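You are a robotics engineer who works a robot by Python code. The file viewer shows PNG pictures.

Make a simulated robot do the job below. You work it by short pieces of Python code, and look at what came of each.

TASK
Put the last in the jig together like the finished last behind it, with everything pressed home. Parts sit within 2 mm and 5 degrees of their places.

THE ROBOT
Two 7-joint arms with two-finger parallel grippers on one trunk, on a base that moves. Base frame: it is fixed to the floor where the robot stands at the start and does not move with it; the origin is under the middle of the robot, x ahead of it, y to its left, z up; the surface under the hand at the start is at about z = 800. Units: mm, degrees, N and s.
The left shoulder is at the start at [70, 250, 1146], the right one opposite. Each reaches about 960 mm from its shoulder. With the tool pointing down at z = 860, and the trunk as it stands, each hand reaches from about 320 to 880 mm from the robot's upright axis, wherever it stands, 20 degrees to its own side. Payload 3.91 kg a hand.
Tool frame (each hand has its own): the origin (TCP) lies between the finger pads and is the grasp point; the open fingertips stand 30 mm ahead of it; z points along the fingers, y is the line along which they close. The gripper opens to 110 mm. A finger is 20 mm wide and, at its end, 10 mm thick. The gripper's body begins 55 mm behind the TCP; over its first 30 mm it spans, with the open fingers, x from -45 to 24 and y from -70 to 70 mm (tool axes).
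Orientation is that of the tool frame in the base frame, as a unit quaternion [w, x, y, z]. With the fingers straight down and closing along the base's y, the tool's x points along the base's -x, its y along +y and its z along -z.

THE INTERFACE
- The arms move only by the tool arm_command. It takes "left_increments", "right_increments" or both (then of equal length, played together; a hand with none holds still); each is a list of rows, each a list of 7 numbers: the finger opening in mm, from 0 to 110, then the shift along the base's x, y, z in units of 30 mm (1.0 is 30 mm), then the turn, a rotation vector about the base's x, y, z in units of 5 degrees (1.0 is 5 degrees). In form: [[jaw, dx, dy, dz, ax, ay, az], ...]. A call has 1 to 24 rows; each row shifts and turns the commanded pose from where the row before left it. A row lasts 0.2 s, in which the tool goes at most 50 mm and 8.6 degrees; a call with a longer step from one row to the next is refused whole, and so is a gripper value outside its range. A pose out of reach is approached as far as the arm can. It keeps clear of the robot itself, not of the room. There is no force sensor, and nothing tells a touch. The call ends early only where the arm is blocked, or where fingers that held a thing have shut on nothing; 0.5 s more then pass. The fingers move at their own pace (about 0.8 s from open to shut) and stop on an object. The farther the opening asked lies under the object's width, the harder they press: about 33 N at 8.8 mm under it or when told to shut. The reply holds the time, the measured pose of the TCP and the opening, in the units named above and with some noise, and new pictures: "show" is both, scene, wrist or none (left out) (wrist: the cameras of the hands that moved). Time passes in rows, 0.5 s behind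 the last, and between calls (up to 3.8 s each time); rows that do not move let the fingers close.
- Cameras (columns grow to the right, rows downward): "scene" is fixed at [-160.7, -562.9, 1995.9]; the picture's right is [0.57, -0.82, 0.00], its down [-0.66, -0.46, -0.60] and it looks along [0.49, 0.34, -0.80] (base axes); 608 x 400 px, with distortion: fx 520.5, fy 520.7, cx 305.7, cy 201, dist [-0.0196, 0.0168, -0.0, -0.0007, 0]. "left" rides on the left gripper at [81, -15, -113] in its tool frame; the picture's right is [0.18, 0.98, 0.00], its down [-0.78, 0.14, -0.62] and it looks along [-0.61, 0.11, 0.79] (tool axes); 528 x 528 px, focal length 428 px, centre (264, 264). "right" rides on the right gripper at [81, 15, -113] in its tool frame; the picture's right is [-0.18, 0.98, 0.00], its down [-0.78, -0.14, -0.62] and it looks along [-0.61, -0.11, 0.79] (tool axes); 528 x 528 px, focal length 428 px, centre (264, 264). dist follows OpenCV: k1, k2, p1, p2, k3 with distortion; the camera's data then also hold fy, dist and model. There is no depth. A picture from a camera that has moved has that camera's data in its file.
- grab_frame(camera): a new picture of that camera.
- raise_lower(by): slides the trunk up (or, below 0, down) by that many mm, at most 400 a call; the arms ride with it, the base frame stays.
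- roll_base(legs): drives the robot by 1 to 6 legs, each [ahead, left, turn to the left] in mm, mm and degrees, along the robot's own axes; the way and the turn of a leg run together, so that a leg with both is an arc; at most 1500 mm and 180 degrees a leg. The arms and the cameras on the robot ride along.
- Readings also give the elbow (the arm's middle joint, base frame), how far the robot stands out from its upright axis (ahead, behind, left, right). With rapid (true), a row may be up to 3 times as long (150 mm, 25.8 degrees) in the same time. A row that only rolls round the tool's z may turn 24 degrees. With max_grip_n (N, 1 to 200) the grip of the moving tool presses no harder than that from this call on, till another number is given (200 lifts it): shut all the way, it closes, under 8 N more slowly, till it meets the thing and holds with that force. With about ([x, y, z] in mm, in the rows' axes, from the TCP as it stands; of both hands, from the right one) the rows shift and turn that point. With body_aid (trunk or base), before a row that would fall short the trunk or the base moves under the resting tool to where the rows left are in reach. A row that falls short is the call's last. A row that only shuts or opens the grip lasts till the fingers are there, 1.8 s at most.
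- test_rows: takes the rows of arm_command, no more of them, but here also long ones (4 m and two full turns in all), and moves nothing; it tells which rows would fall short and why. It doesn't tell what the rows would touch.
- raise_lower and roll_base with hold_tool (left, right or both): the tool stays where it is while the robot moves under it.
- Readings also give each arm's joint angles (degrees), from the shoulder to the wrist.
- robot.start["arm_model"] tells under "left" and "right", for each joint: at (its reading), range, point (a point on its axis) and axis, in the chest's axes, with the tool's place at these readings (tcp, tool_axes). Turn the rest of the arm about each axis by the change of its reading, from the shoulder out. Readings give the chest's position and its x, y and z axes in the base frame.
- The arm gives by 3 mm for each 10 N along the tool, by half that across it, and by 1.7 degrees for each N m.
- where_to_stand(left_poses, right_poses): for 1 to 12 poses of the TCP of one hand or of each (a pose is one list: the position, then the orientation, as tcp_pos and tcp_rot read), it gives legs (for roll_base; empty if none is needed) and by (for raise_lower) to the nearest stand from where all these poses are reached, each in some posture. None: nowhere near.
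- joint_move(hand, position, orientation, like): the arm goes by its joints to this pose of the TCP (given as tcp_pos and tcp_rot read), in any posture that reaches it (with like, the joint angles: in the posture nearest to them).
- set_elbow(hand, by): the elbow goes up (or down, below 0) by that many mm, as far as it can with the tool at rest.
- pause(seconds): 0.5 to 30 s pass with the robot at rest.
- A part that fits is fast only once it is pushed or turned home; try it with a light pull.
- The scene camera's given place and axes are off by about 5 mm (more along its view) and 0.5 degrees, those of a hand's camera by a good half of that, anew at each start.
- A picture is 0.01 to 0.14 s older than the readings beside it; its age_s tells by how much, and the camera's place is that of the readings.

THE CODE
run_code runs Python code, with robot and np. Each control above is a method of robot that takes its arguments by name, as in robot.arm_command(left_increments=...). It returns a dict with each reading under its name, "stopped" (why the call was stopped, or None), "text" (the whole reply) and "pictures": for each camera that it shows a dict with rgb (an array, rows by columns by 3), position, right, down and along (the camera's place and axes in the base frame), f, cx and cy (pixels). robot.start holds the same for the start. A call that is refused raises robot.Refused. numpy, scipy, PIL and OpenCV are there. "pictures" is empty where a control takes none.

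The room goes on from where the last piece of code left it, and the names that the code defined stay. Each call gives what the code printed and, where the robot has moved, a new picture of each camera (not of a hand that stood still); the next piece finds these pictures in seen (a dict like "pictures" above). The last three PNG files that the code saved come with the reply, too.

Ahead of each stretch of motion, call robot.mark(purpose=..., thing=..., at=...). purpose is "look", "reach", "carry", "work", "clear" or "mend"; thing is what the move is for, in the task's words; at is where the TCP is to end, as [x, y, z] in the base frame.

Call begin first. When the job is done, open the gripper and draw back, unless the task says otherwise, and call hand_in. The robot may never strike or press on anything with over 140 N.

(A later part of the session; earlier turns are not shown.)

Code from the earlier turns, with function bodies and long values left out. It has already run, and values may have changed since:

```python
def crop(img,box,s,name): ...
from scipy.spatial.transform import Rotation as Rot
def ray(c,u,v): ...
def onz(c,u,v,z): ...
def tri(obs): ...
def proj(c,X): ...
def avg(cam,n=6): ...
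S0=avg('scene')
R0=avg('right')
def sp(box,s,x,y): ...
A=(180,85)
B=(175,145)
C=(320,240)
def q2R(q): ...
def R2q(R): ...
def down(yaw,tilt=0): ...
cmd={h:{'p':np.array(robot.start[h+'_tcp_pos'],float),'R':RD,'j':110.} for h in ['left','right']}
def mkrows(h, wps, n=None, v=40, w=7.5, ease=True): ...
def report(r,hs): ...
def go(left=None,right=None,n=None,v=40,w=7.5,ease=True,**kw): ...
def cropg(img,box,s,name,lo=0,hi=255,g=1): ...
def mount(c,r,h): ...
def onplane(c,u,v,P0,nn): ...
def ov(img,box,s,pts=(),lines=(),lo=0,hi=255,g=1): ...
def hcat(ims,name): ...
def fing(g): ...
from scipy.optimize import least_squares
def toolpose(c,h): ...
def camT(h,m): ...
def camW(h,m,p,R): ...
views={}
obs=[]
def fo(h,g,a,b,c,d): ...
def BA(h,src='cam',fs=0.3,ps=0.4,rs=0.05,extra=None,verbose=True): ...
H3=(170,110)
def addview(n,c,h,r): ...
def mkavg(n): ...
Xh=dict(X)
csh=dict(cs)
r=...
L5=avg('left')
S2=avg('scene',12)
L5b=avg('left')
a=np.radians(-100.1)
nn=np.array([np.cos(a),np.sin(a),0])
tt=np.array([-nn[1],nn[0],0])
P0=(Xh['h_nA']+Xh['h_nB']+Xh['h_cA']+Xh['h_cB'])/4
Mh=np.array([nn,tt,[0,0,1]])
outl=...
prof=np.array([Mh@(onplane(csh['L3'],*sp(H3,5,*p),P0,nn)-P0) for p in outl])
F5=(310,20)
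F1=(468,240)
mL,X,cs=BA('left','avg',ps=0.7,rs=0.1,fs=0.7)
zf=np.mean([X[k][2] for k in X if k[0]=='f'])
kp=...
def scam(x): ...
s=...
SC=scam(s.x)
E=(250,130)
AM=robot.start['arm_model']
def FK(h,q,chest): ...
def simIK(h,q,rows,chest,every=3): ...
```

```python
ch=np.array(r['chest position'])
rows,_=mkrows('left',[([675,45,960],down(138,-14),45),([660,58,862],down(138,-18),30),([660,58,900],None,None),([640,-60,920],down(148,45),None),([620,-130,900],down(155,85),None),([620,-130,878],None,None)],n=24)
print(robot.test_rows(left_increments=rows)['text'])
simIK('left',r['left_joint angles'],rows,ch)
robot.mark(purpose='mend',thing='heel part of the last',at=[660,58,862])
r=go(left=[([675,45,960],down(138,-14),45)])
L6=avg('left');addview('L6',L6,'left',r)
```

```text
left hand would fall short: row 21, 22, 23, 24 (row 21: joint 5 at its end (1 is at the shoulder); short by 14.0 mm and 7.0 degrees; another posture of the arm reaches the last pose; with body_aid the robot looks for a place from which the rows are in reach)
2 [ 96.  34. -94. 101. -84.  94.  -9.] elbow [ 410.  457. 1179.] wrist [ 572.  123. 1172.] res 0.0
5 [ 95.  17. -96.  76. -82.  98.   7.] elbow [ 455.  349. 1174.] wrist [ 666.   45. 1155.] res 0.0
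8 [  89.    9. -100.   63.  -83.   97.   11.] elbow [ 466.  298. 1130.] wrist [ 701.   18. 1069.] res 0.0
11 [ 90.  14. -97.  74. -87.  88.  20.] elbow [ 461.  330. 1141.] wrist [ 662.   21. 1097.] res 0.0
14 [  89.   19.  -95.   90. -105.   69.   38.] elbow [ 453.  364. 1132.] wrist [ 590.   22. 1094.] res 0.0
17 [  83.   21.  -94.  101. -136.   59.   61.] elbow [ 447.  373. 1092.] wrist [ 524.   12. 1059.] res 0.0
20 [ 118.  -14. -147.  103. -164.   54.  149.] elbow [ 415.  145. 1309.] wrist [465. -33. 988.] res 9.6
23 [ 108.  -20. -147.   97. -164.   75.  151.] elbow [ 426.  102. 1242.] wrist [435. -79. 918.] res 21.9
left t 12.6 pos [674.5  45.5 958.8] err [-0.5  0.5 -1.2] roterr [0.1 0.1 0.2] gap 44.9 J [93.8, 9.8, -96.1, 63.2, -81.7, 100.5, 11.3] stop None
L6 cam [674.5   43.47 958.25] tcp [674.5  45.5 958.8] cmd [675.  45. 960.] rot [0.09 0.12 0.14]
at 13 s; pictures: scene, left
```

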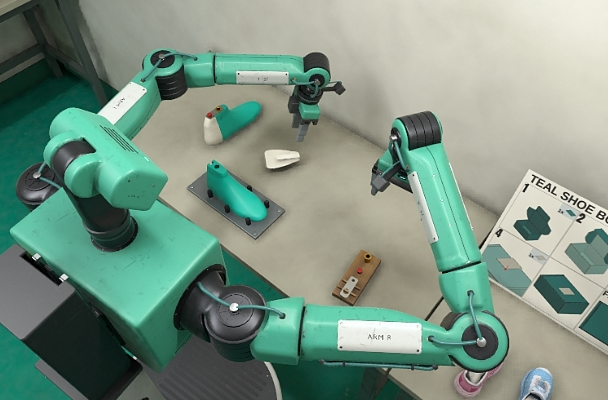

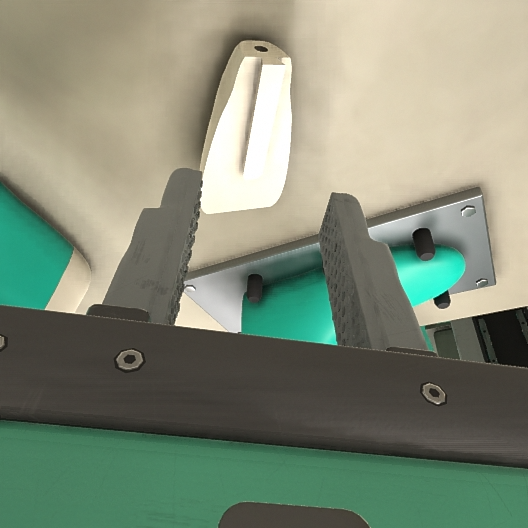

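```python
r6=r
hcat([ov(L6['rgb'],(190,30,305,225),6,lo=150,g=2.0),ov(L6['rgb'],(190,30,305,225),6,lo=0,g=1.0)],'a.png')
ov(L6['rgb'],(225,32,300,90),14,lo=60,g=1.6).save('b.png')
```

```text
at 13 s; pictures: a.png, b.png
```

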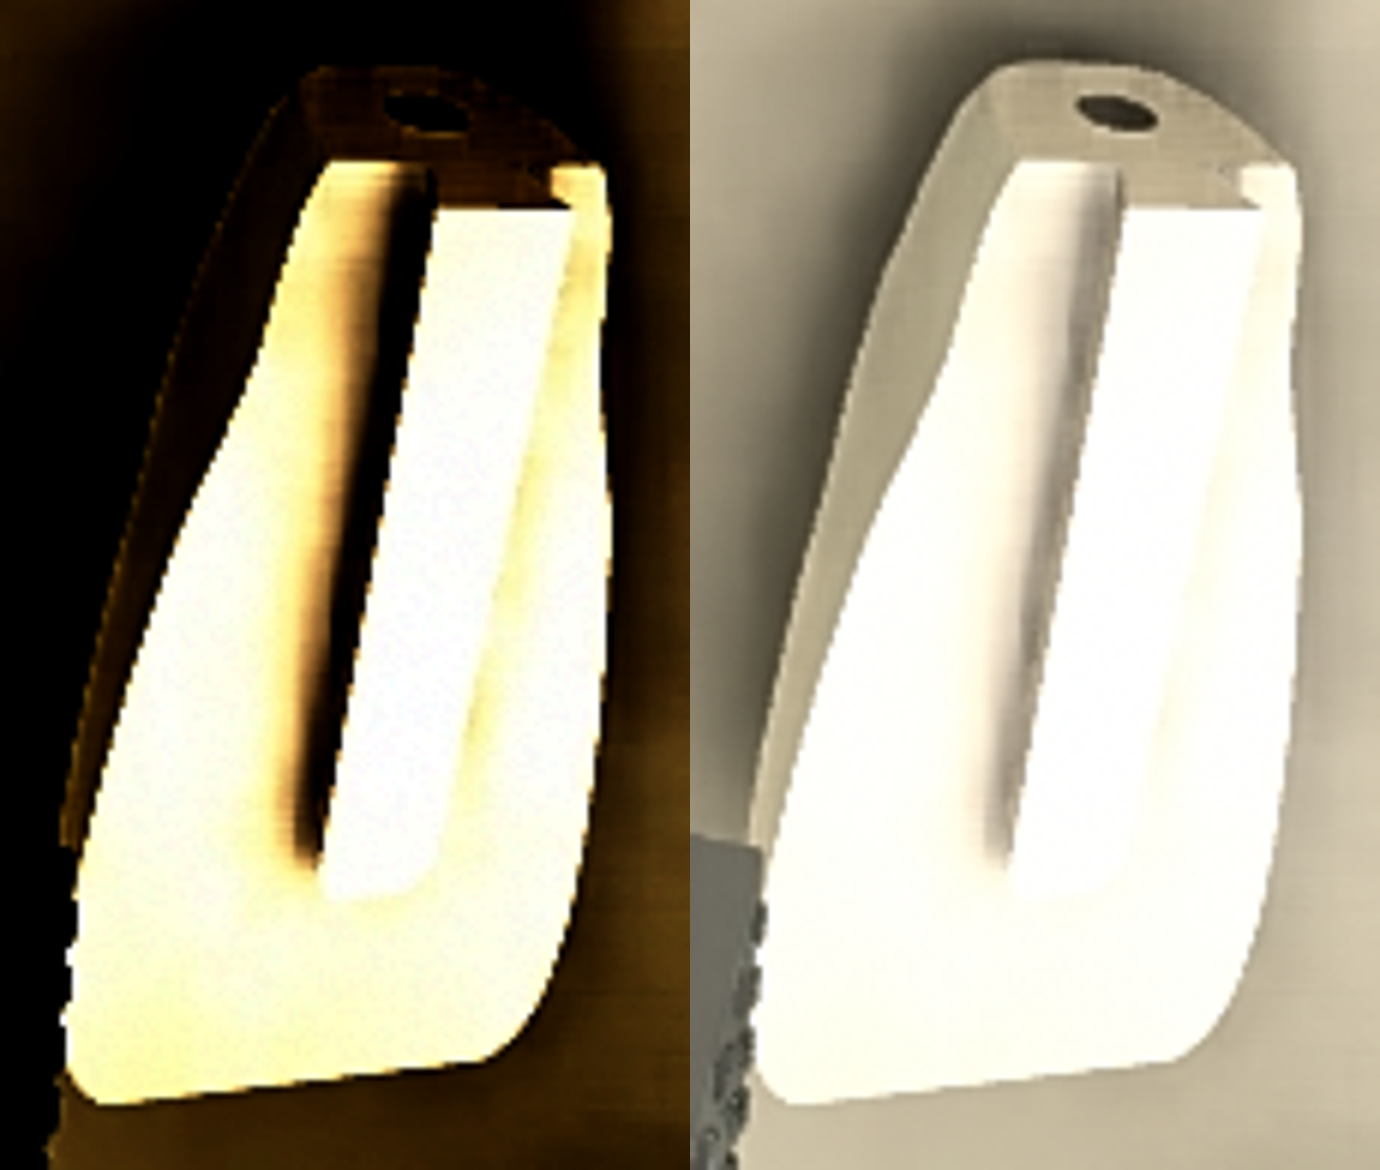

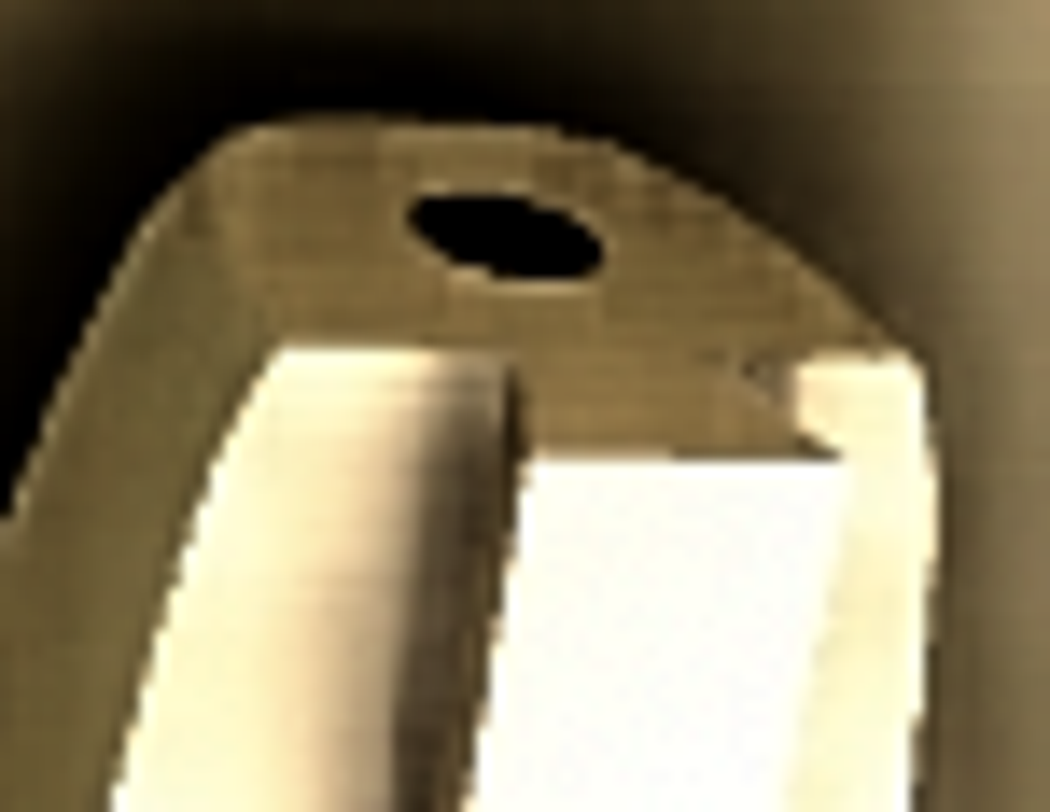

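```python
from scipy.interpolate import PchipInterpolator
from scipy.ndimage import map_coordinates, gaussian_filter1d
hw=PchipInterpolator([0,2.4,5.5,8,13,15.3,20,26,28.4,33.2,36,42,46.6,58,72.5,84,92.8,96,99,100.6],[12.28,13.55,14.45,15.0,15.75,16.15,17.22,19.15,19.92,21.5,22.3,23.63,24.55,26.45,28.25,28.72,27.7,26.6,24.6,22.3])
zz=np.r_[np.linspace(0,92,40),np.linspace(93,100.6,8)]
circ=lambda c,r_,n=32:np.array([[c[0]+r_*np.cos(t),c[1]+r_*np.sin(t),c[2]] for t in np.linspace(0,2*np.pi,n+1)])
seg=lambda a,b,n=8:np.linspace(a,b,n+1)
HM={'oL':np.c_[0*zz,hw(zz),-zz],'oR':np.c_[0*zz,-hw(zz),-zz],'bot':seg([0,-21,-100.8],[0,21,-100.8],14),
    'rL':seg([8.42,6.2,-1],[8.42,6.2,-64],24),'rR':seg([8.42,-6.2,-1],[8.42,-6.2,-64],24),'rT':seg([8.42,-5.7,0],[8.42,5.7,0]),'rB':seg([8.42,-5.7,-66],[8.42,5.7,-66]),
    'tL':seg([0,6.5,0],[0,11.8,0],4),'tR':seg([0,-6.5,0],[0,-11.8,0],4),'hole':circ([-9.66,0,0],3.55,16),
    'dL':seg([0.7,3.73,0],[7.7,5.97,0],5),'dR':seg([0.7,-3.73,0],[7.7,-5.97,0],5)}
def pnp(c,pairs,p0,R0_):
    f=lambda x:np.concatenate([proj(c,(Rot.from_rotvec(x[3:])*R0_).apply(P_)+x[:3])[0]-uv for P_,uv in pairs])
    s=least_squares(f,np.r_[p0,0,0,0]);print('pnp res',s.fun.round(1));return s.x[:3],Rot.from_rotvec(s.x[3:])*R0_
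def edgefind(c,model,keys,p,R,rng,thr=4,mask=None):
    img=c['rgb'].astype(float);out=[];ts=np.arange(-rng-1,rng+1.01,.125)
    for k in keys:
        P_=model[k];uv=proj(c,R.apply(P_)+p);mid=(P_[1:]+P_[:-1])/2;um=proj(c,R.apply(mid)+p)
        for a,b,m_,u in zip(uv,uv[1:],mid,um):
            if mask is not None and not mask(u,m_,k):continue
            if not(3<u[0]<img.shape[1]-4 and 3<u[1]<img.shape[0]-4):continue
            d=(b-a)/np.linalg.norm(b-a);n_=np.array([-d[1],d[0]]);xy=u+ts[:,None]*n_
            pr=np.stack([map_coordinates(img[...,ch_],[xy[:,1],xy[:,0]],order=1) for ch_ in range(3)],1)
            g=np.linalg.norm(gaussian_filter1d(pr,4,axis=0,order=1,mode='nearest'),axis=1)*8/1.73
            i=8+np.argmax(g[8:-8])
            if g[i]>thr and 8<i<len(ts)-9: out.append((m_,xy[i],n_,k))
    return out
def edgefit(cams,model,p,R,rngs=(3,2,1.5),prior=None,thr=4,mask=None):
    for rng in rngs:
        E_=[(c,edgefind(c,model,keys,p,R,rng,thr,mask)) for c,keys in cams]
        D=[(c,np.array([e[0] for e in es]),np.array([e[1] for e in es]),np.array([e[2] for e in es])) for c,es in E_]
        def f(x):
            Rn=Rot.from_rotvec(np.radians(x[3:]))*R
            e=[((proj(c,Rn.apply(P_)+p+x[:3])-U)*N).sum(1) for c,P_,U,N in D]
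            if prior:e.append(prior(p+x[:3],Rn))
            return np.concatenate(e)
        s=least_squares(f,np.zeros(6),loss='soft_l1',f_scale=.4);p=p+s.x[:3];R=Rot.from_rotvec(np.radians(s.x[3:]))*R
    print('edges',len(s.fun),'rms',np.sqrt(np.mean(s.fun**2)).round(2),'sd',.4*np.sqrt(np.diag(np.linalg.inv(s.jac.T@s.jac))))
    return p,R
def VC(n,m=None):
    h=views[n]['h'];c=camW(h,(mL if h=='left' else mR) if m is None else m,*views[n]['avg']);c['rgb']=views[n]['c']['rgb'];return c
def mlines(c,model,p,R):return [proj(c,R.apply(v)+p) for v in model.values()]
c6=VC('L6');G=(225,32)
Rg=Rot.from_matrix(np.array([[0,0,1],[-.669,-.743,0],[.743,-.669,0]]).T)
hp,hR=pnp(c6,[([-9.66,0,0],sp(G,14,505,237)),([0,-12.28,0],sp(G,14,277,349)),([0,12.28,0],sp(G,14,915,360)),([8.42,-6.2,0],sp(G,14,528,456)),([8.42,6.2,0],sp(G,14,850,462)),([8.42,-6.2,-66],sp((190,30),6,318,902)),([0,-22.5,-100.6],sp((190,30),6,98,1103)),([0,22.5,-100.6],sp((190,30),6,485,1058))],[670,50,825],Rg)
hp,hR=edgefit([(c6,['oL','oR','bot','rR','rT','tR','hole'])],HM,hp,hR,mask=lambda u,m,k:not(u[0]<206 and u[1]>168))
print(hp,hR.as_matrix().T)
ov(L6['rgb'],(190,30,305,225),6,lines=mlines(c6,HM,hp,hR)).save('a.png')
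ov(S2['rgb'],(250,130,315,185),14,lines=mlines(SC,HM,hp,hR)).save('b.png')
```

```text
pnp res [-0.1 -0.8 -0.3 -0.   0.3 -0.2 -0.2  0.9  0.5  0.6 -0.4 -2.5  0.4  1.2 -0.1  0.6]
edges 140 rms 0.21 sd [0.22 0.16 0.55 0.13 0.21 0.06]
[674.8   48.05 830.5 ] [[-0.2  -0.34  0.92]
 [-0.65 -0.66 -0.39]
 [ 0.74 -0.67 -0.09]]
at 13 s; pictures: a.png, b.png
```

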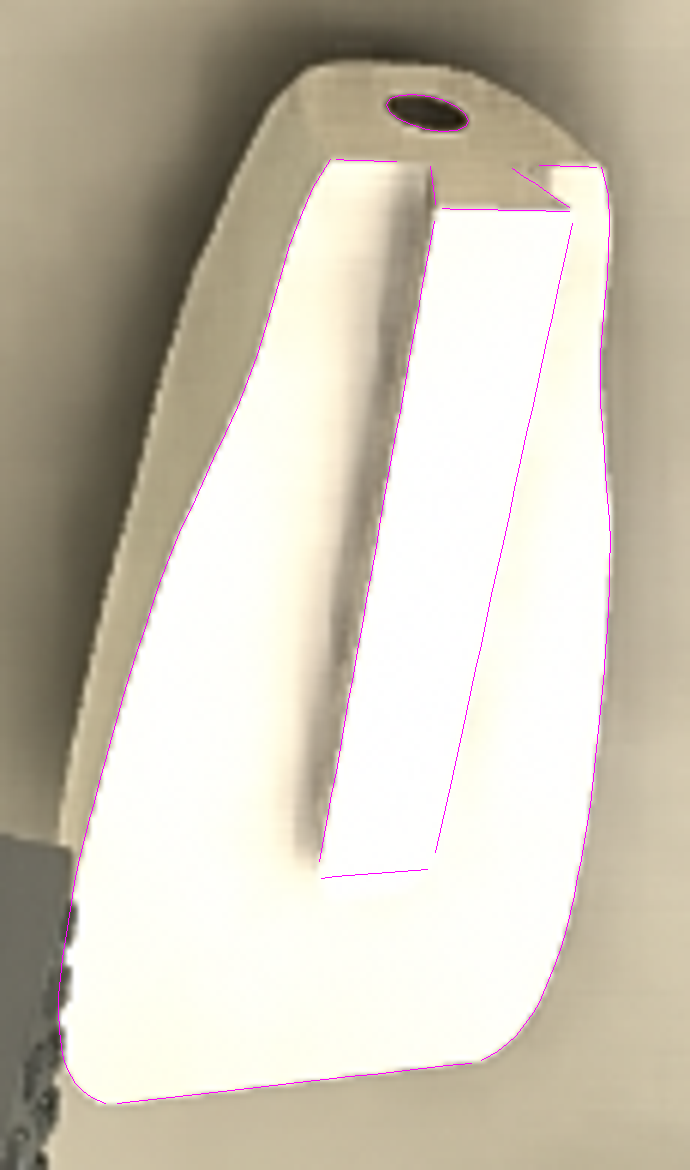

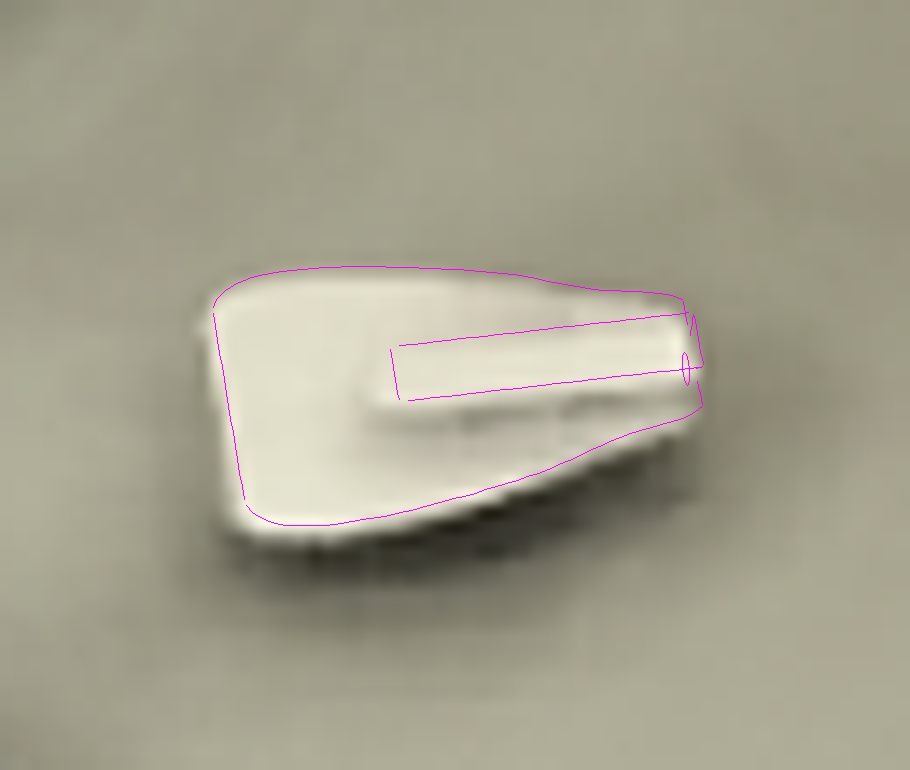

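```python
def railgrip(phi,zc=-25,gap=0.9):
    Rt=Rot.from_euler('y',-(90+phi),degrees=True)
    tip=np.array([gap+10*abs(np.sin(np.radians(phi))),0,zc]);return tip-Rt.apply([0,0,30]),Rt
def upright(x,y,head,dz=0): return np.array([x,y,900.2+dz]),Rot.from_euler('z',head,degrees=True)
comp=lambda a,b:(a[0]+a[1].apply(b[0]),a[1]*b[1])
inv=lambda a:(-a[1].inv().apply(a[0]),a[1].inv())
ch=np.array(r6['chest position'])
for phi,xy,psi in [(8,(690,-130),-60),(8,(690,-130),-42),(8,(690,-130),-70),(8,(690,-130),-85),(20,(690,-110),-50),(30,(690,-60),-42),(30,(690,-60),-20),(40,(690,-30),-20)]:
    g=railgrip(phi);T0=comp((hp,hR),g);T1=comp(upright(*xy,psi+180),g)
    rows,_=mkrows('left',[(*T0,30),(T0[0]+[0,0,30],None,None),(T1[0]+[0,0,20],T1[1],None),(T1[0],None,None)],n=24,ease=False)
    print(phi,xy,psi,robot.test_rows(left_increments=rows)['text'][:200])
    simIK('left',r6['left_joint angles'],rows,ch,6)
```

```text
8 (690, -130) -60 every row is in reach
5 [  93.   10. -106.   79.  -99.   93.   27.] elbow [ 467.  300. 1159.] wrist [ 624.  -24. 1071.] res 0.0
11 [  89.   20.  -99.   92. -113.   66.   32.] elbow [ 454.  365. 1131.] wrist [ 581.   23. 1070.] res 0.0
17 [  77.   25.  -92.   96. -135.   36.   37.] elbow [ 431.  403. 1056.] wrist [ 564.   60. 1012.] res 0.0
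23 [  57.   22.  -79.   87. -154.    5.   34.] elbow [392. 381. 940.] wrist [577.  61. 909.] res 0.0
8 (690, -130) -42 left hand would fall short: row 21, 22, 23 (row 21: joint 5 at its end (1 is at the shoulder); short by 8.0 mm and 5.0 degrees; another posture of the arm reaches the last pose; with body_aid the robo
5 [  93.    9. -106.   78.  -99.   93.   27.] elbow [ 468.  297. 1159.] wrist [ 624.  -27. 1069.] res 0.0
11 [  90.   17. -101.   93. -118.   70.   42.] elbow [ 458.  351. 1139.] wrist [ 567.    4. 1066.] res 0.0
17 [  78.   22.  -96.  100. -152.   50.   60.] elbow [ 441.  381. 1063.] wrist [ 530.   26. 1009.] res 0.0
23 [  25.    1.  -37.   93. -162.   30.   -1.] elbow [256. 243. 785.] wrist [523.  18. 909.] res 0.0
8 (690, -130) -70 every row is in reach
5 [  93.   10. -106.   79.  -99.   92.   26.] elbow [ 467.  302. 1158.] wrist [ 624.  -22. 1072.] res 0.0
11 [  88.   20.  -98.   91. -110.   64.   26.] elbow [ 452.  371. 1126.] wrist [ 591.   32. 1071.] res 0.0
17 [  77.   26.  -92.   93. -118.   31.   18.] elbow [ 430.  407. 1058.] wrist [ 587.   75. 1013.] res 0.0
23 [ 50.  18. -63.  81. -72.  21. -58.] elbow [371. 359. 898.] wrist [611.  78. 909.] res 0.0
8 (690, -130) -85 every row is in reach
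5 [  93.   11. -105.   79.  -99.   91.   25.] elbow [ 467.  306. 1158.] wrist [ 624.  -19. 1074.] res 0.0
11 [  87.   21.  -96.   89. -104.   63.   15.] elbow [ 450.  376. 1118.] wrist [ 607.   43. 1073.] res 0.0
17 [ 73.  25. -84.  86. -91.  36. -17.] elbow [ 425.  402. 1032.] wrist [ 625.   91. 1013.] res 0.0
23 [ 50.  13. -55.  68. -60.  45. -76.] elbow [380. 324. 897.] wrist [668.  91. 909.] res 0.0
20 (690, -110) -50 every row is in reach
5 [  92.    3. -108.   65.  -93.  103.   22.] elbow [ 471.  249. 1152.] wrist [ 662.  -54. 1058.] res 0.0
11 [  91.   14. -101.   85. -105.   78.   31.] elbow [ 464.  325. 1147.] wrist [ 604.  -11. 1082.] res 0.0
17 [  83.   22.  -96.   96. -128.   51.   42.] elbow [ 446.  382. 1096.] wrist [ 562.   34. 1046.] res 0.0
23 [  63.   24.  -83.   95. -161.   26.   50.] elbow [406. 393. 974.] wrist [551.  52. 953.] res 0.0
30 (690, -60) -42 every row is in reach
5 [  89.   -5. -111.   51.  -91.  112.   16.] elbow [ 468.  200. 1128.] wrist [ 694.  -75. 1026.] res 0.0
11 [  92.    9. -103.   76.  -98.   89.   29.] elbow [ 468.  296. 1154.] wrist [ 633.  -29. 1083.] res 0.0
17 [  88.   21.  -98.   95. -119.   62.   42.] elbow [ 450.  378. 1124.] wrist [ 573.   33. 1069.] res 0.0
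23 [  71.   28.  -90.  100. -154.   39.   56.] elbow [ 415.  419. 1026.] wrist [541.  72. 988.] res 0.0
30 (690, -60) -20 every row is in reach
5 [  89.   -5. -112.   51.  -91.  112.   16.] elbow [ 468.  199. 1126.] wrist [ 694.  -75. 1023.] res 0.0
11 [  93.    7. -104.   75.  -99.   91.   37.] elbow [ 470.  281. 1157.] wrist [ 628.  -45. 1079.] res 0.0
17 [  91.   16. -102.   95. -125.   71.   62.] elbow [ 461.  342. 1142.] wrist [ 552.   -9. 1066.] res 0.0
23 [  84.   18. -106.  102. -164.   61.   93.] elbow [ 454.  359. 1096.] wrist [502.   8. 988.] res 0.0
40 (690, -30) -20 every row is in reach
5 [  87.  -12. -120.   36.  -83.  115.    8.] elbow [ 458.  151. 1113.] wrist [721. -84. 999.] res 0.0
11 [ 100.   -1. -120.   64.  -78.   92.   29.] elbow [ 466.  224. 1200.] wrist [ 668.  -58. 1071.] res 0.0
17 [ 104.   11. -118.   89. -100.   63.   58.] elbow [ 456.  309. 1231.] wrist [ 585.   -6. 1084.] res 0.0
23 [  96.   19. -115.  102. -147.   54.   93.] elbow [ 454.  363. 1170.] wrist [ 521.   31. 1020.] res 0.0
at 13 s; pictures: scene
```

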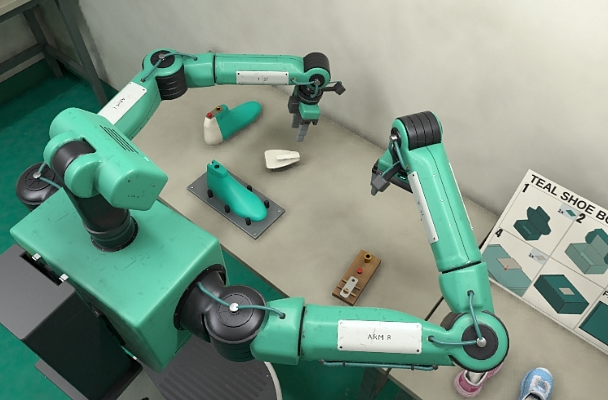

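```python
g1=railgrip(29,-45,1.0);T0=comp((hp,hR),g1)
pre=T0[0]+hR.apply([18,0,8])
print(T0[0],pre)
robot.mark(purpose='mend',thing='heel part of the last',at=list(map(float,T0[0])))
r=go(left=[(pre,T0[1],30)],v=30,w=6)
L7=avg('left');addview('L7',L7,'left',r);c7=VC('L7')
hcat([ov(L7['rgb'],(160,30,370,330),4,lines=mlines(c7,HM,hp,hR))],'a.png')
```

```text
[645.95  57.51 862.67] [648.24  46.   878.49]
left t 14.6 pos [650.8  46.2 879.8] err [2.56 0.2  1.31] roterr [ 0.34  0.3  -0.24] gap 31.1 J [92.6, -3.9, -117.1, 55.5, -84.1, 108.1, 18.2] stop None
L7 cam [650.05  46.02 879.06] tcp [650.8  46.2 879.8] cmd [648.24  46.   878.49] rot [ 0.26  0.26 -0.21]
at 15 s; pictures: scene, left, a.png
```

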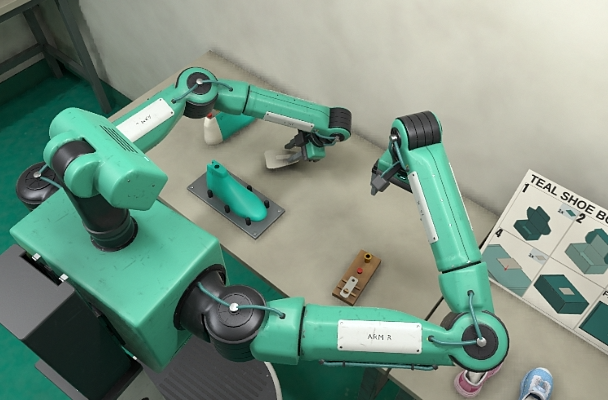

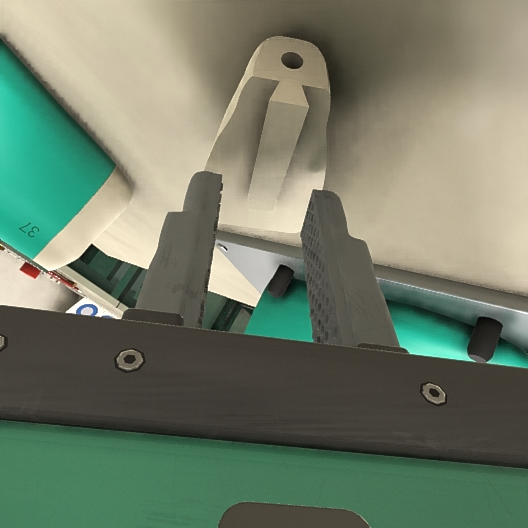

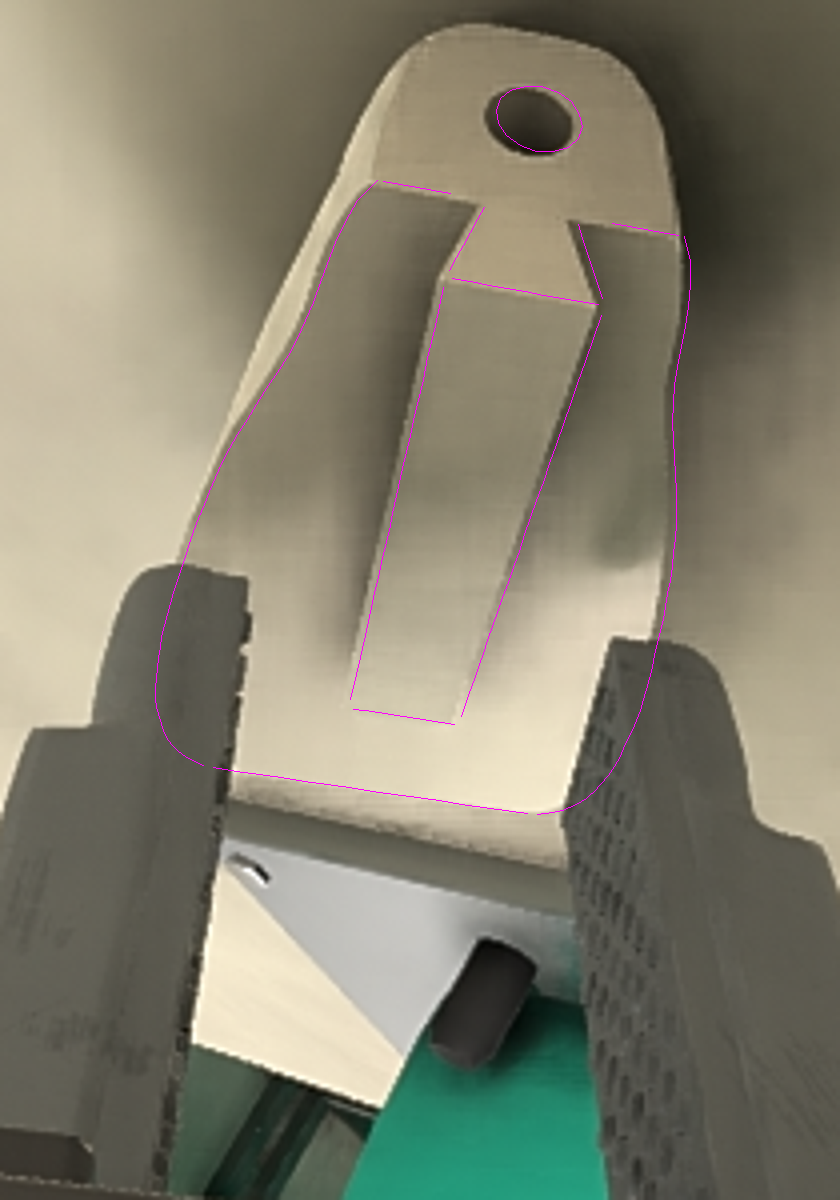

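```python
fo('left',31.1,sp((160,30),4,249,577),None,sp((160,30),4,611,637),sp((160,30),4,562,818))
mL,X,cs=BA('left','avg',ps=0.7,rs=0.1,fs=0.7,verbose=False);c7=VC('L7')
hp7,hR7=edgefit([(c7,['oL','oR','rR','rL','rT','tR','tL','dL','dR','hole'])],HM,hp,hR,rngs=(4,2,1.5),mask=lambda u,m,k:u[1]<168,prior=lambda p,R:np.degrees((R*hR.inv()).as_rotvec())*1.0)
print(hp7-hp,np.degrees((hR7*hR.inv()).as_rotvec()))
T0=comp((hp7,hR7),g1);cur=views['L7']['avg']
print('move in heel axes',hR7.inv().apply(T0[0]-cur[0]),np.degrees((T0[1]*cur[1].inv()).as_rotvec()))
ov(L7['rgb'],(180,30,350,240),5,lines=mlines(c7,HM,hp7,hR7)).save('a.png')
ov(L7['rgb'],(0,160,140,320),7).rotate(180).save('b.png')
```

```text
avg chi2 23.6 dof 57 mount [ 0.82 -1.52  4.83 -0.11 -0.17  0.17  0.41] finger [ 0.72 -0.33 -0.12]
edges 110 rms 0.25 sd [0.13 0.2  0.2  0.21 0.21 0.1 ]
[0.61 0.   0.8 ] [ 0.44 -0.2  -0.16]
move in heel axes [-17.74   1.49  -8.99] [ 0.18 -0.45  0.05]
at 15 s; pictures: a.png, b.png
```

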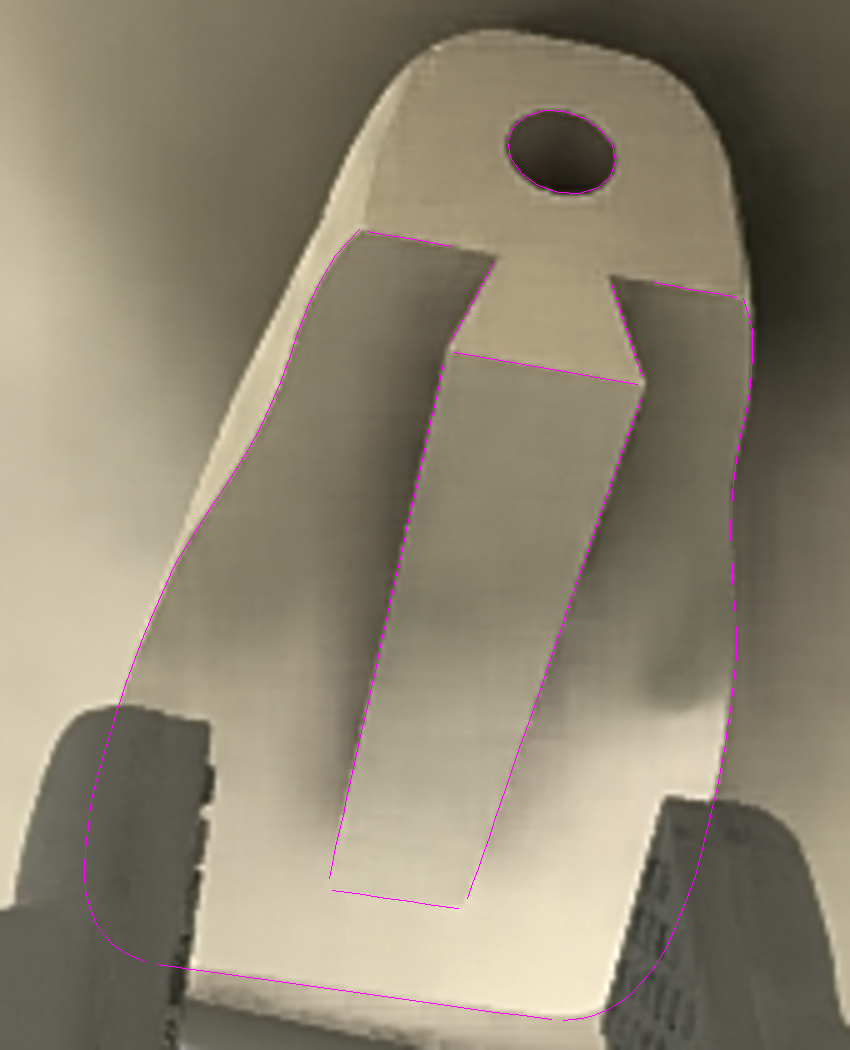

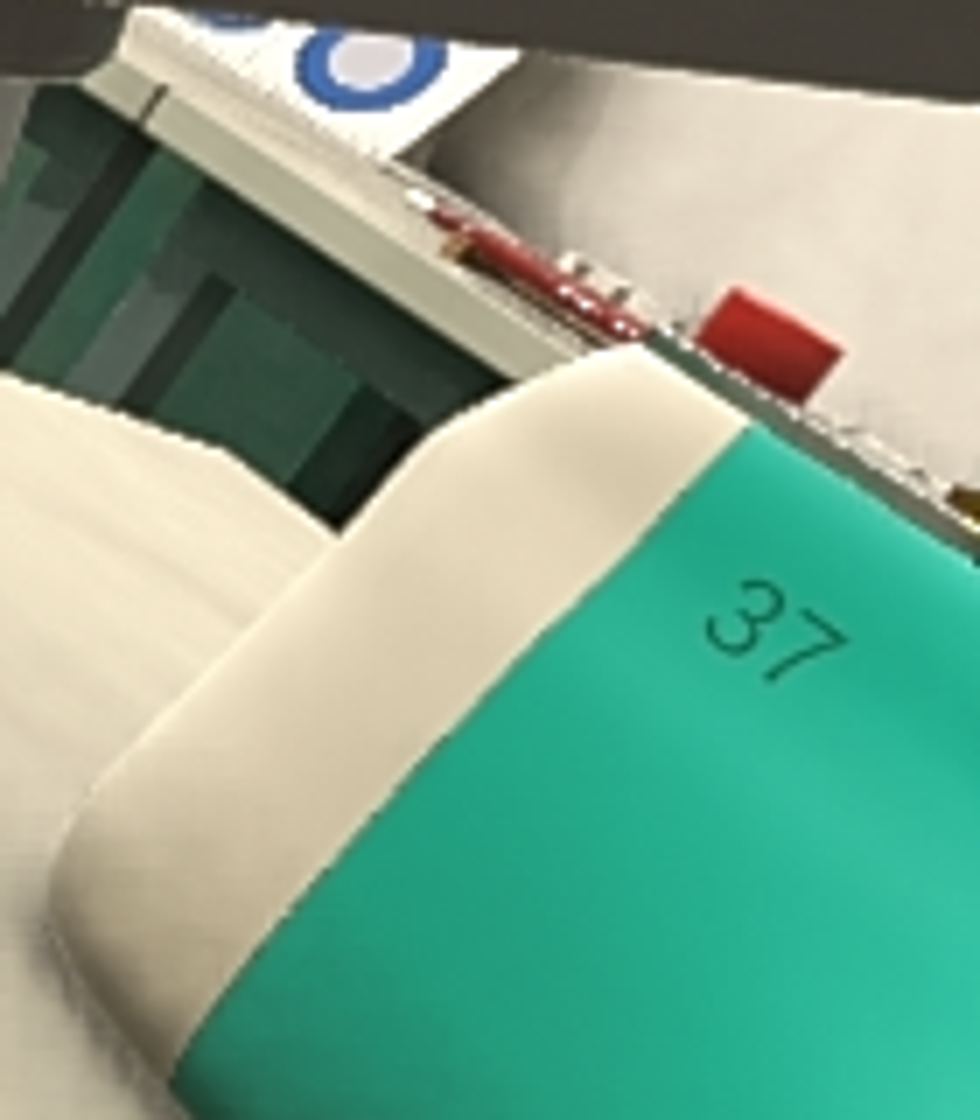

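```python
def rel(h,n,T,j=None):
    cur=views[n]['avg'];return (cmd[h]['p']+T[0]-cur[0],T[1]*cur[1].inv()*cmd[h]['R'],j)
r=go(left=[rel('left','L7',T0,21)],n=3)
L8=avg('left');addview('L8',L8,'left',r);c8=VC('L8')
FK_=['oL','oR','rR','rL','rT','tR','tL','dL','dR','hole']
hp8,hR8=edgefit([(c8,FK_)],HM,hp7,hR7,rngs=(6,4,2,1.5),mask=lambda u,m,k:u[1]<168,prior=lambda p,R:np.degrees((R*hR7.inv()).as_rotvec())*1.0)
print(hp8-hp7,np.degrees((hR8*hR7.inv()).as_rotvec()))
T0=comp((hp8,hR8),g1);cur=views['L8']['avg']
print('move in heel axes',hR8.inv().apply(T0[0]-cur[0]),np.degrees((T0[1]*cur[1].inv()).as_rotvec()))
ov(L8['rgb'],(170,50,360,290),5,lines=mlines(c8,HM,hp8,hR8)).save('a.png')
```

```text
left t 15.7 pos [646.6  57.5 862.9] err [2.31 0.26 0.41] roterr [ 0.1   0.13 -0.24] gap 20.1 J [91.9, -2.2, -117.7, 58.2, -84.9, 106.5, 19.9] stop None
L8 cam [645.15  56.54 863.47] tcp [646.6  57.5 862.9] cmd [644.29  57.24 862.49] rot [ 0.09  0.14 -0.26]
edges 86 rms 0.27 sd [0.13 0.18 0.18 0.2  0.19 0.11]
[ 0.17 -0.82 -0.82] [ 0.12  0.11 -0.03]
move in heel axes [-0.43  0.02  1.03] [0.29 0.23 0.02]
at 16 s; pictures: scene, left, a.png
```

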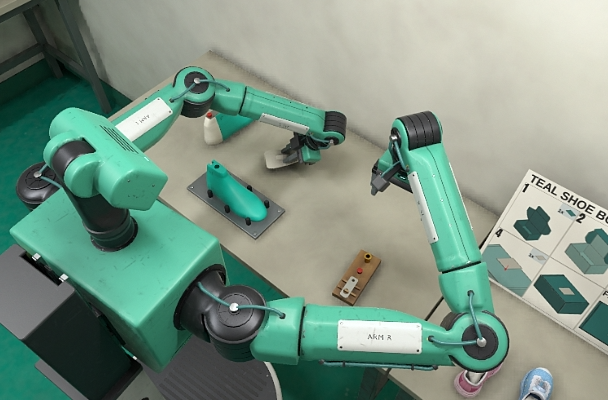

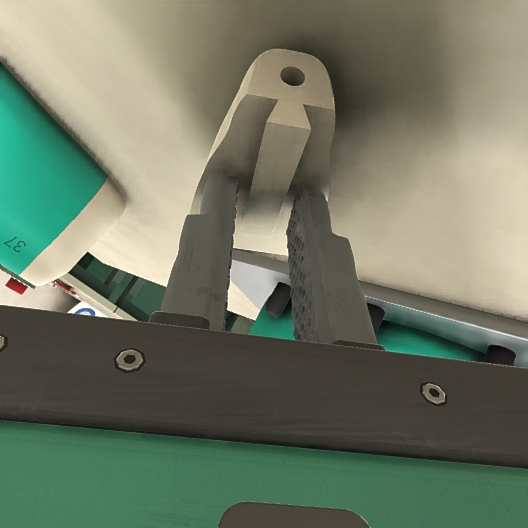

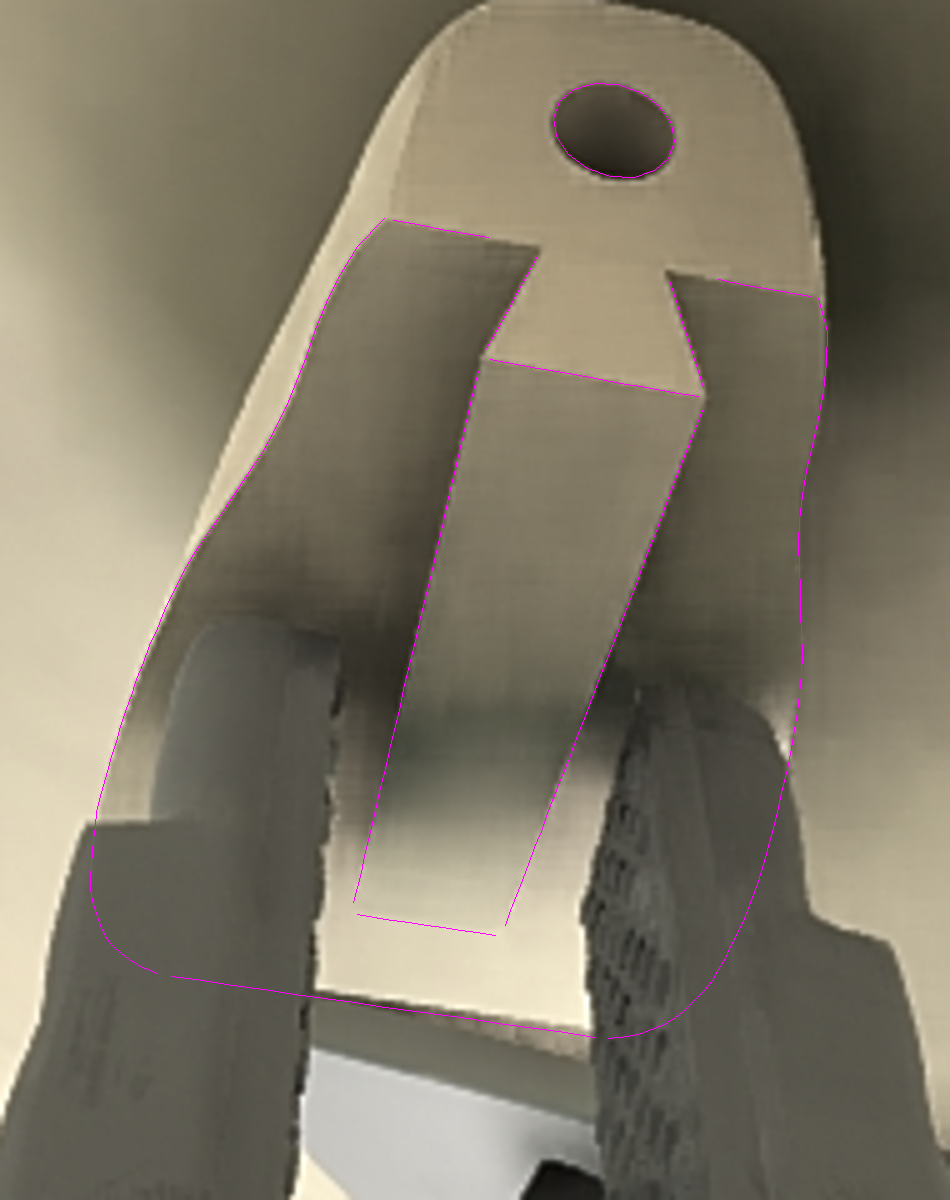

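```python
def grip(h,j,extra=0,d=(0,0,0),**kw):
    rows=[[j]+[float(x)/30 for x in d]+[0,0,0]]+[[j,0,0,0,0,0,0]]*extra
    r=robot.arm_command(**{h+'_increments':rows},**kw);cmd[h]['j']=j;cmd[h]['p']=cmd[h]['p']+np.array(d);report(r,[h]);return r
def TC(h,c):
    o=camT(h,mL if h=='left' else mR);o['rgb']=c['rgb'];return o
ih=comp(inv(views['L8']['avg']),(hp8,hR8))
r=grip('left',0,1,d=hR8.apply([-.6,0,0]))
L9=avg('left')
ih9=edgefit([(TC('left',L9),FK_)],HM,*ih,rngs=(6,4,2,1.5),mask=lambda u,m,k:u[1]<168);print(ih9[0]-ih[0],np.degrees((ih9[1]*ih[1].inv()).as_rotvec()))
if 8<r['left_finger_gap']<14:
    r=go(left=[(cmd['left']['p']+[0,0,10],None,None)],n=2)
    L10=avg('left');addview('L10',L10,'left',r)
    ih10=edgefit([(TC('left',L10),FK_)],HM,*ih9,rngs=(6,4,2,1.5),mask=lambda u,m,k:u[1]<168);print(ih10[0]-ih9[0],np.degrees((ih10[1]*ih9[1].inv()).as_rotvec()))
    hcat([ov(L9['rgb'],(170,30,360,290),3,lines=mlines(TC('left',L9),HM,*ih9)),ov(L10['rgb'],(170,30,360,290),3,lines=mlines(TC('left',L9),HM,*ih9))],'a.png')
```

```text
left t 16.5 pos [646.   58.8 862.8] err [1.59 1.35 0.85] roterr [ 0.23  0.06 -0.16] gap 11.4 J [91.9, -2.2, -117.7, 58.3, -85.0, 106.5, 20.1] stop None
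edges 83 rms 0.27 sd [0.08 0.04 0.27 0.19 0.27 0.12]
[ 0.09 -0.09 -0.07] [-0.23  0.21  0.11]
left t 17.3 pos [646.4  57.4 870.8] err [ 1.99 -0.05 -1.15] roterr [ 0.   -0.1  -0.27] gap 11.4 J [92.6, -2.0, -117.4, 58.4, -84.7, 107.0, 19.8] stop None
L10 cam [644.93  56.08 871.71] tcp [646.4  57.4 870.8] cmd [644.41  57.45 871.95] rot [ 0.04  0.   -0.28]
edges 79 rms 0.33 sd [0.09 0.04 0.3  0.2  0.27 0.12]
[-0.01 -0.    0.04] [-0.01  0.04 -0.03]
at 17 s; pictures: scene, left, a.png
```

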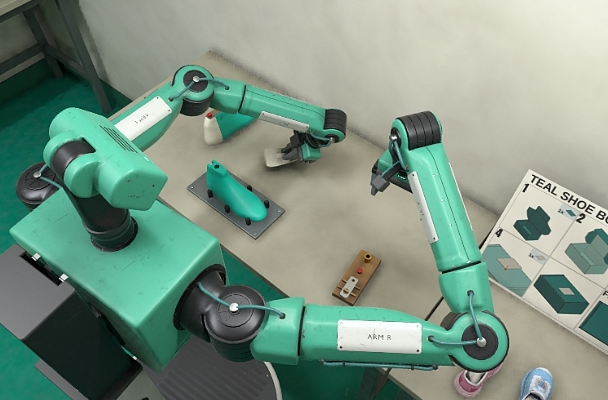

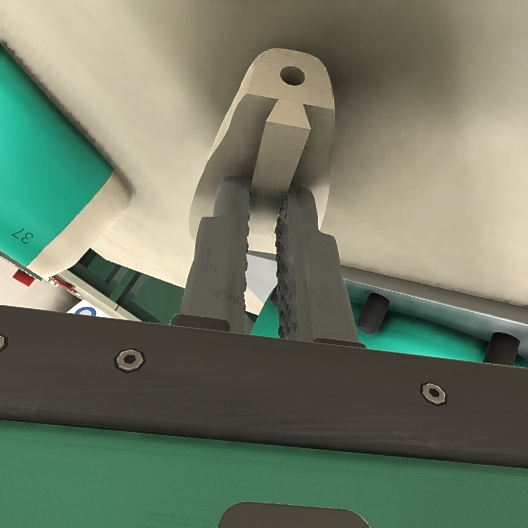

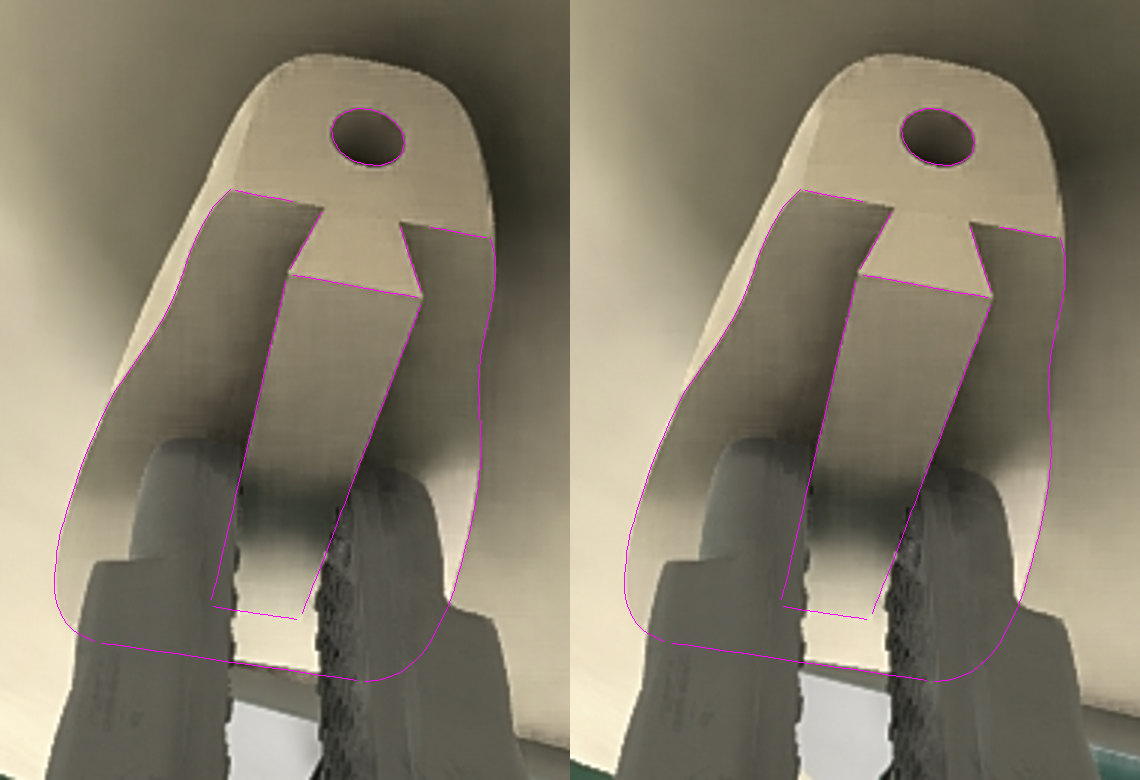

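```python
ih1=ih10;gp=np.array([8,0,-42.])
H0=comp(views['L10']['avg'],ih1);H1_=upright(680,-50,150,8)
def heelpath(H0,H1,fr,bump=22):
    out=[]
    for a in fr:
        R=Rot.from_rotvec((H1[1]*H0[1].inv()).as_rotvec()*a)*H0[1]
        g=(H0[0]+H0[1].apply(gp))*(1-a)+(H1[0]+H1[1].apply(gp))*a+[0,0,bump*np.sin(np.pi*a)]
        Hh=(g-R.apply(gp),R);T=comp(Hh,inv(ih1));out.append((T[0],T[1],None))
        low=min((Hh[0]+R.apply(q_))[2] for q_ in [(-40,15,-100),(-40,-15,-100),(0,27,-100),(0,-27,-100),(-23,0,0)]);print(round(a,2),T[0],round(low-799.5,1))
    return out
wp=heelpath(H0,H1_,np.linspace(0,1,11)[1:])
rows,_=mkrows('left',wp);print(len(rows),robot.test_rows(left_increments=rows)['text'])
simIK('left',r['left_joint angles'],rows,np.array(r['chest position']),3)
robot.mark(purpose='mend',thing='heel part of the last',at=list(map(float,wp[-1][0]-[0,0,8])))
r=go(left=wp[:8]);print(r['left_elbow'],r['chest position'])
L11=avg('left');addview('L11',L11,'left',r)
ih11=edgefit([(TC('left',L11),FK_)],HM,*ih1,rngs=(6,4,2,1.5),mask=lambda u,m,k:u[1]<168);print(ih11[0]-ih1[0],np.degrees((ih11[1]*ih1[1].inv()).as_rotvec()))
```

```text
0.1 [645.94  47.66 881.61] 4.1
0.2 [646.08  38.81 890.63] 3.7
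0.3 [646.17  30.11 897.69] 3.8
0.4 [646.28  21.47 902.29] 4.0
0.5 [646.5   12.81 904.13] 4.2
0.6 [646.89   4.03 903.13] 4.4
0.7 [647.54  -4.95 899.44] 4.6
0.8 [648.51 -14.2  893.42] 5.1
0.9 [649.86 -23.81 885.64] 6.3
1.0 [651.63 -33.83 876.78] 8.7
14 left hand would fall short: row 14 (row 14: joint 5 at its end (1 is at the shoulder); short by 3.0 mm and 2.0 degrees; another posture of the arm reaches the last pose; with body_aid the robot looks for a place from which the rows are in reach)
2 [  96.    5. -113.   72.  -89.   94.   30.] elbow [ 469.  267. 1179.] wrist [ 642.  -40. 1066.] res 0.0
5 [  98.   13. -109.   87. -100.   78.   42.] elbow [ 462.  322. 1189.] wrist [ 594.   -9. 1087.] res 0.0
8 [  95.   19. -107.   98. -119.   63.   57.] elbow [ 453.  365. 1169.] wrist [ 551.   22. 1067.] res 0.0
11 [  85.   24. -104.  103. -150.   54.   74.] elbow [ 442.  395. 1104.] wrist [ 518.   45. 1010.] res 0.0
13 [  64.   26.  -83.  103. -164.   53.   63.] elbow [403. 406. 981.] wrist [512.  52. 978.] res 4.9
left t 20.1 pos [651.7 -15.6 892.9] err [ 3.19 -1.4  -0.52] roterr [-0.01  0.05 -0.14] gap 11.4 J [91.7, 21.8, -108.2, 102.3, -137.4, 55.3, 70.0] stop None
[447.1, 381.5, 1145.8] [4.8, -0.8, 1139.7]
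L11 cam [649.1  -16.43 891.58] tcp [651.7 -15.6 892.9] cmd [648.51 -14.2  893.42] rot [-0.01  0.07 -0.15]
edges 82 rms 0.33 sd [0.09 0.04 0.29 0.19 0.27 0.11]
[ 0.09 -0.13 -0.14] [ 0.09 -0.26 -0.11]
at 20 s; pictures: scene, left
```

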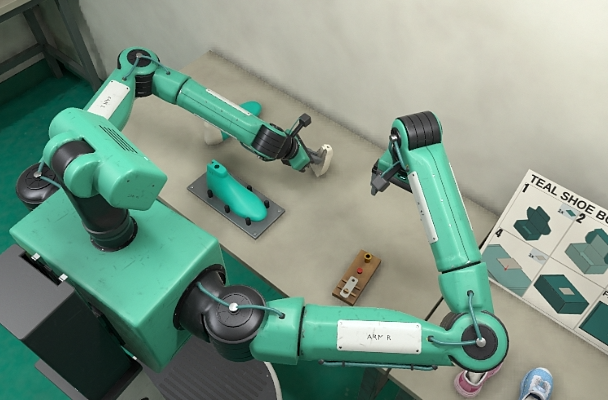

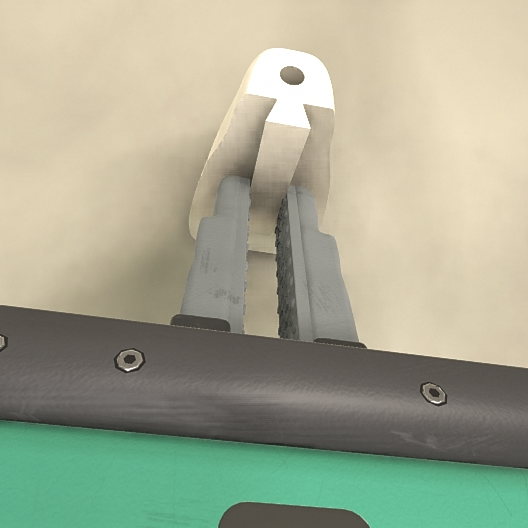

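```python
ih1=ih11;r11=r
for xy,hd in [((680,-45),145),((680,-45),140),((680,-45),135),((695,-35),145),((695,-35),140),((705,-25),148),((705,-25),144)]:
    Ta=comp(upright(*xy,hd,7),inv(ih1));Tb=comp(upright(*xy,hd,-1),inv(ih1))
    rows,_=mkrows('left',[rel('left','L11',Ta),rel('left','L11',Tb)],n=8)
    print(xy,hd,robot.test_rows(left_increments=rows)['text'][:150])
    q_=simIK('left',r['left_joint angles'],rows,np.array(r['chest position']),8)
```

```text
(680, -45) 145 every row is in reach
7 [  56.   27.  -76.  103. -164.   48.   53.] elbow [378. 415. 943.] wrist [513.  71. 963.] res 0.1
(680, -45) 140 every row is in reach
7 [  73.   30.  -95.  102. -164.   38.   68.] elbow [ 411.  431. 1032.] wrist [524.  84. 963.] res 0.0
(680, -45) 135 every row is in reach
7 [  79.   30. -102.  101. -164.   30.   71.] elbow [ 419.  434. 1066.] wrist [535.  97. 963.] res 0.0
(695, -35) 145 every row is in reach
7 [  66.   29.  -87.  101. -164.   43.   63.] elbow [400. 427. 995.] wrist [528.  81. 963.] res 0.0
(695, -35) 140 every row is in reach
7 [  76.   30.  -99.  100. -164.   34.   71.] elbow [ 416.  433. 1052.] wrist [539.  94. 963.] res 0.0
(705, -25) 148 every row is in reach
7 [  59.   28.  -77.  101. -164.   47.   56.] elbow [383. 421. 957.] wrist [532.  82. 963.] res 0.1
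(705, -25) 144 every row is in reach
7 [  72.   30.  -94.  100. -164.   39.   69.] elbow [ 410.  433. 1032.] wrist [540.  93. 963.] res 0.0
at 20 s; pictures: scene
```

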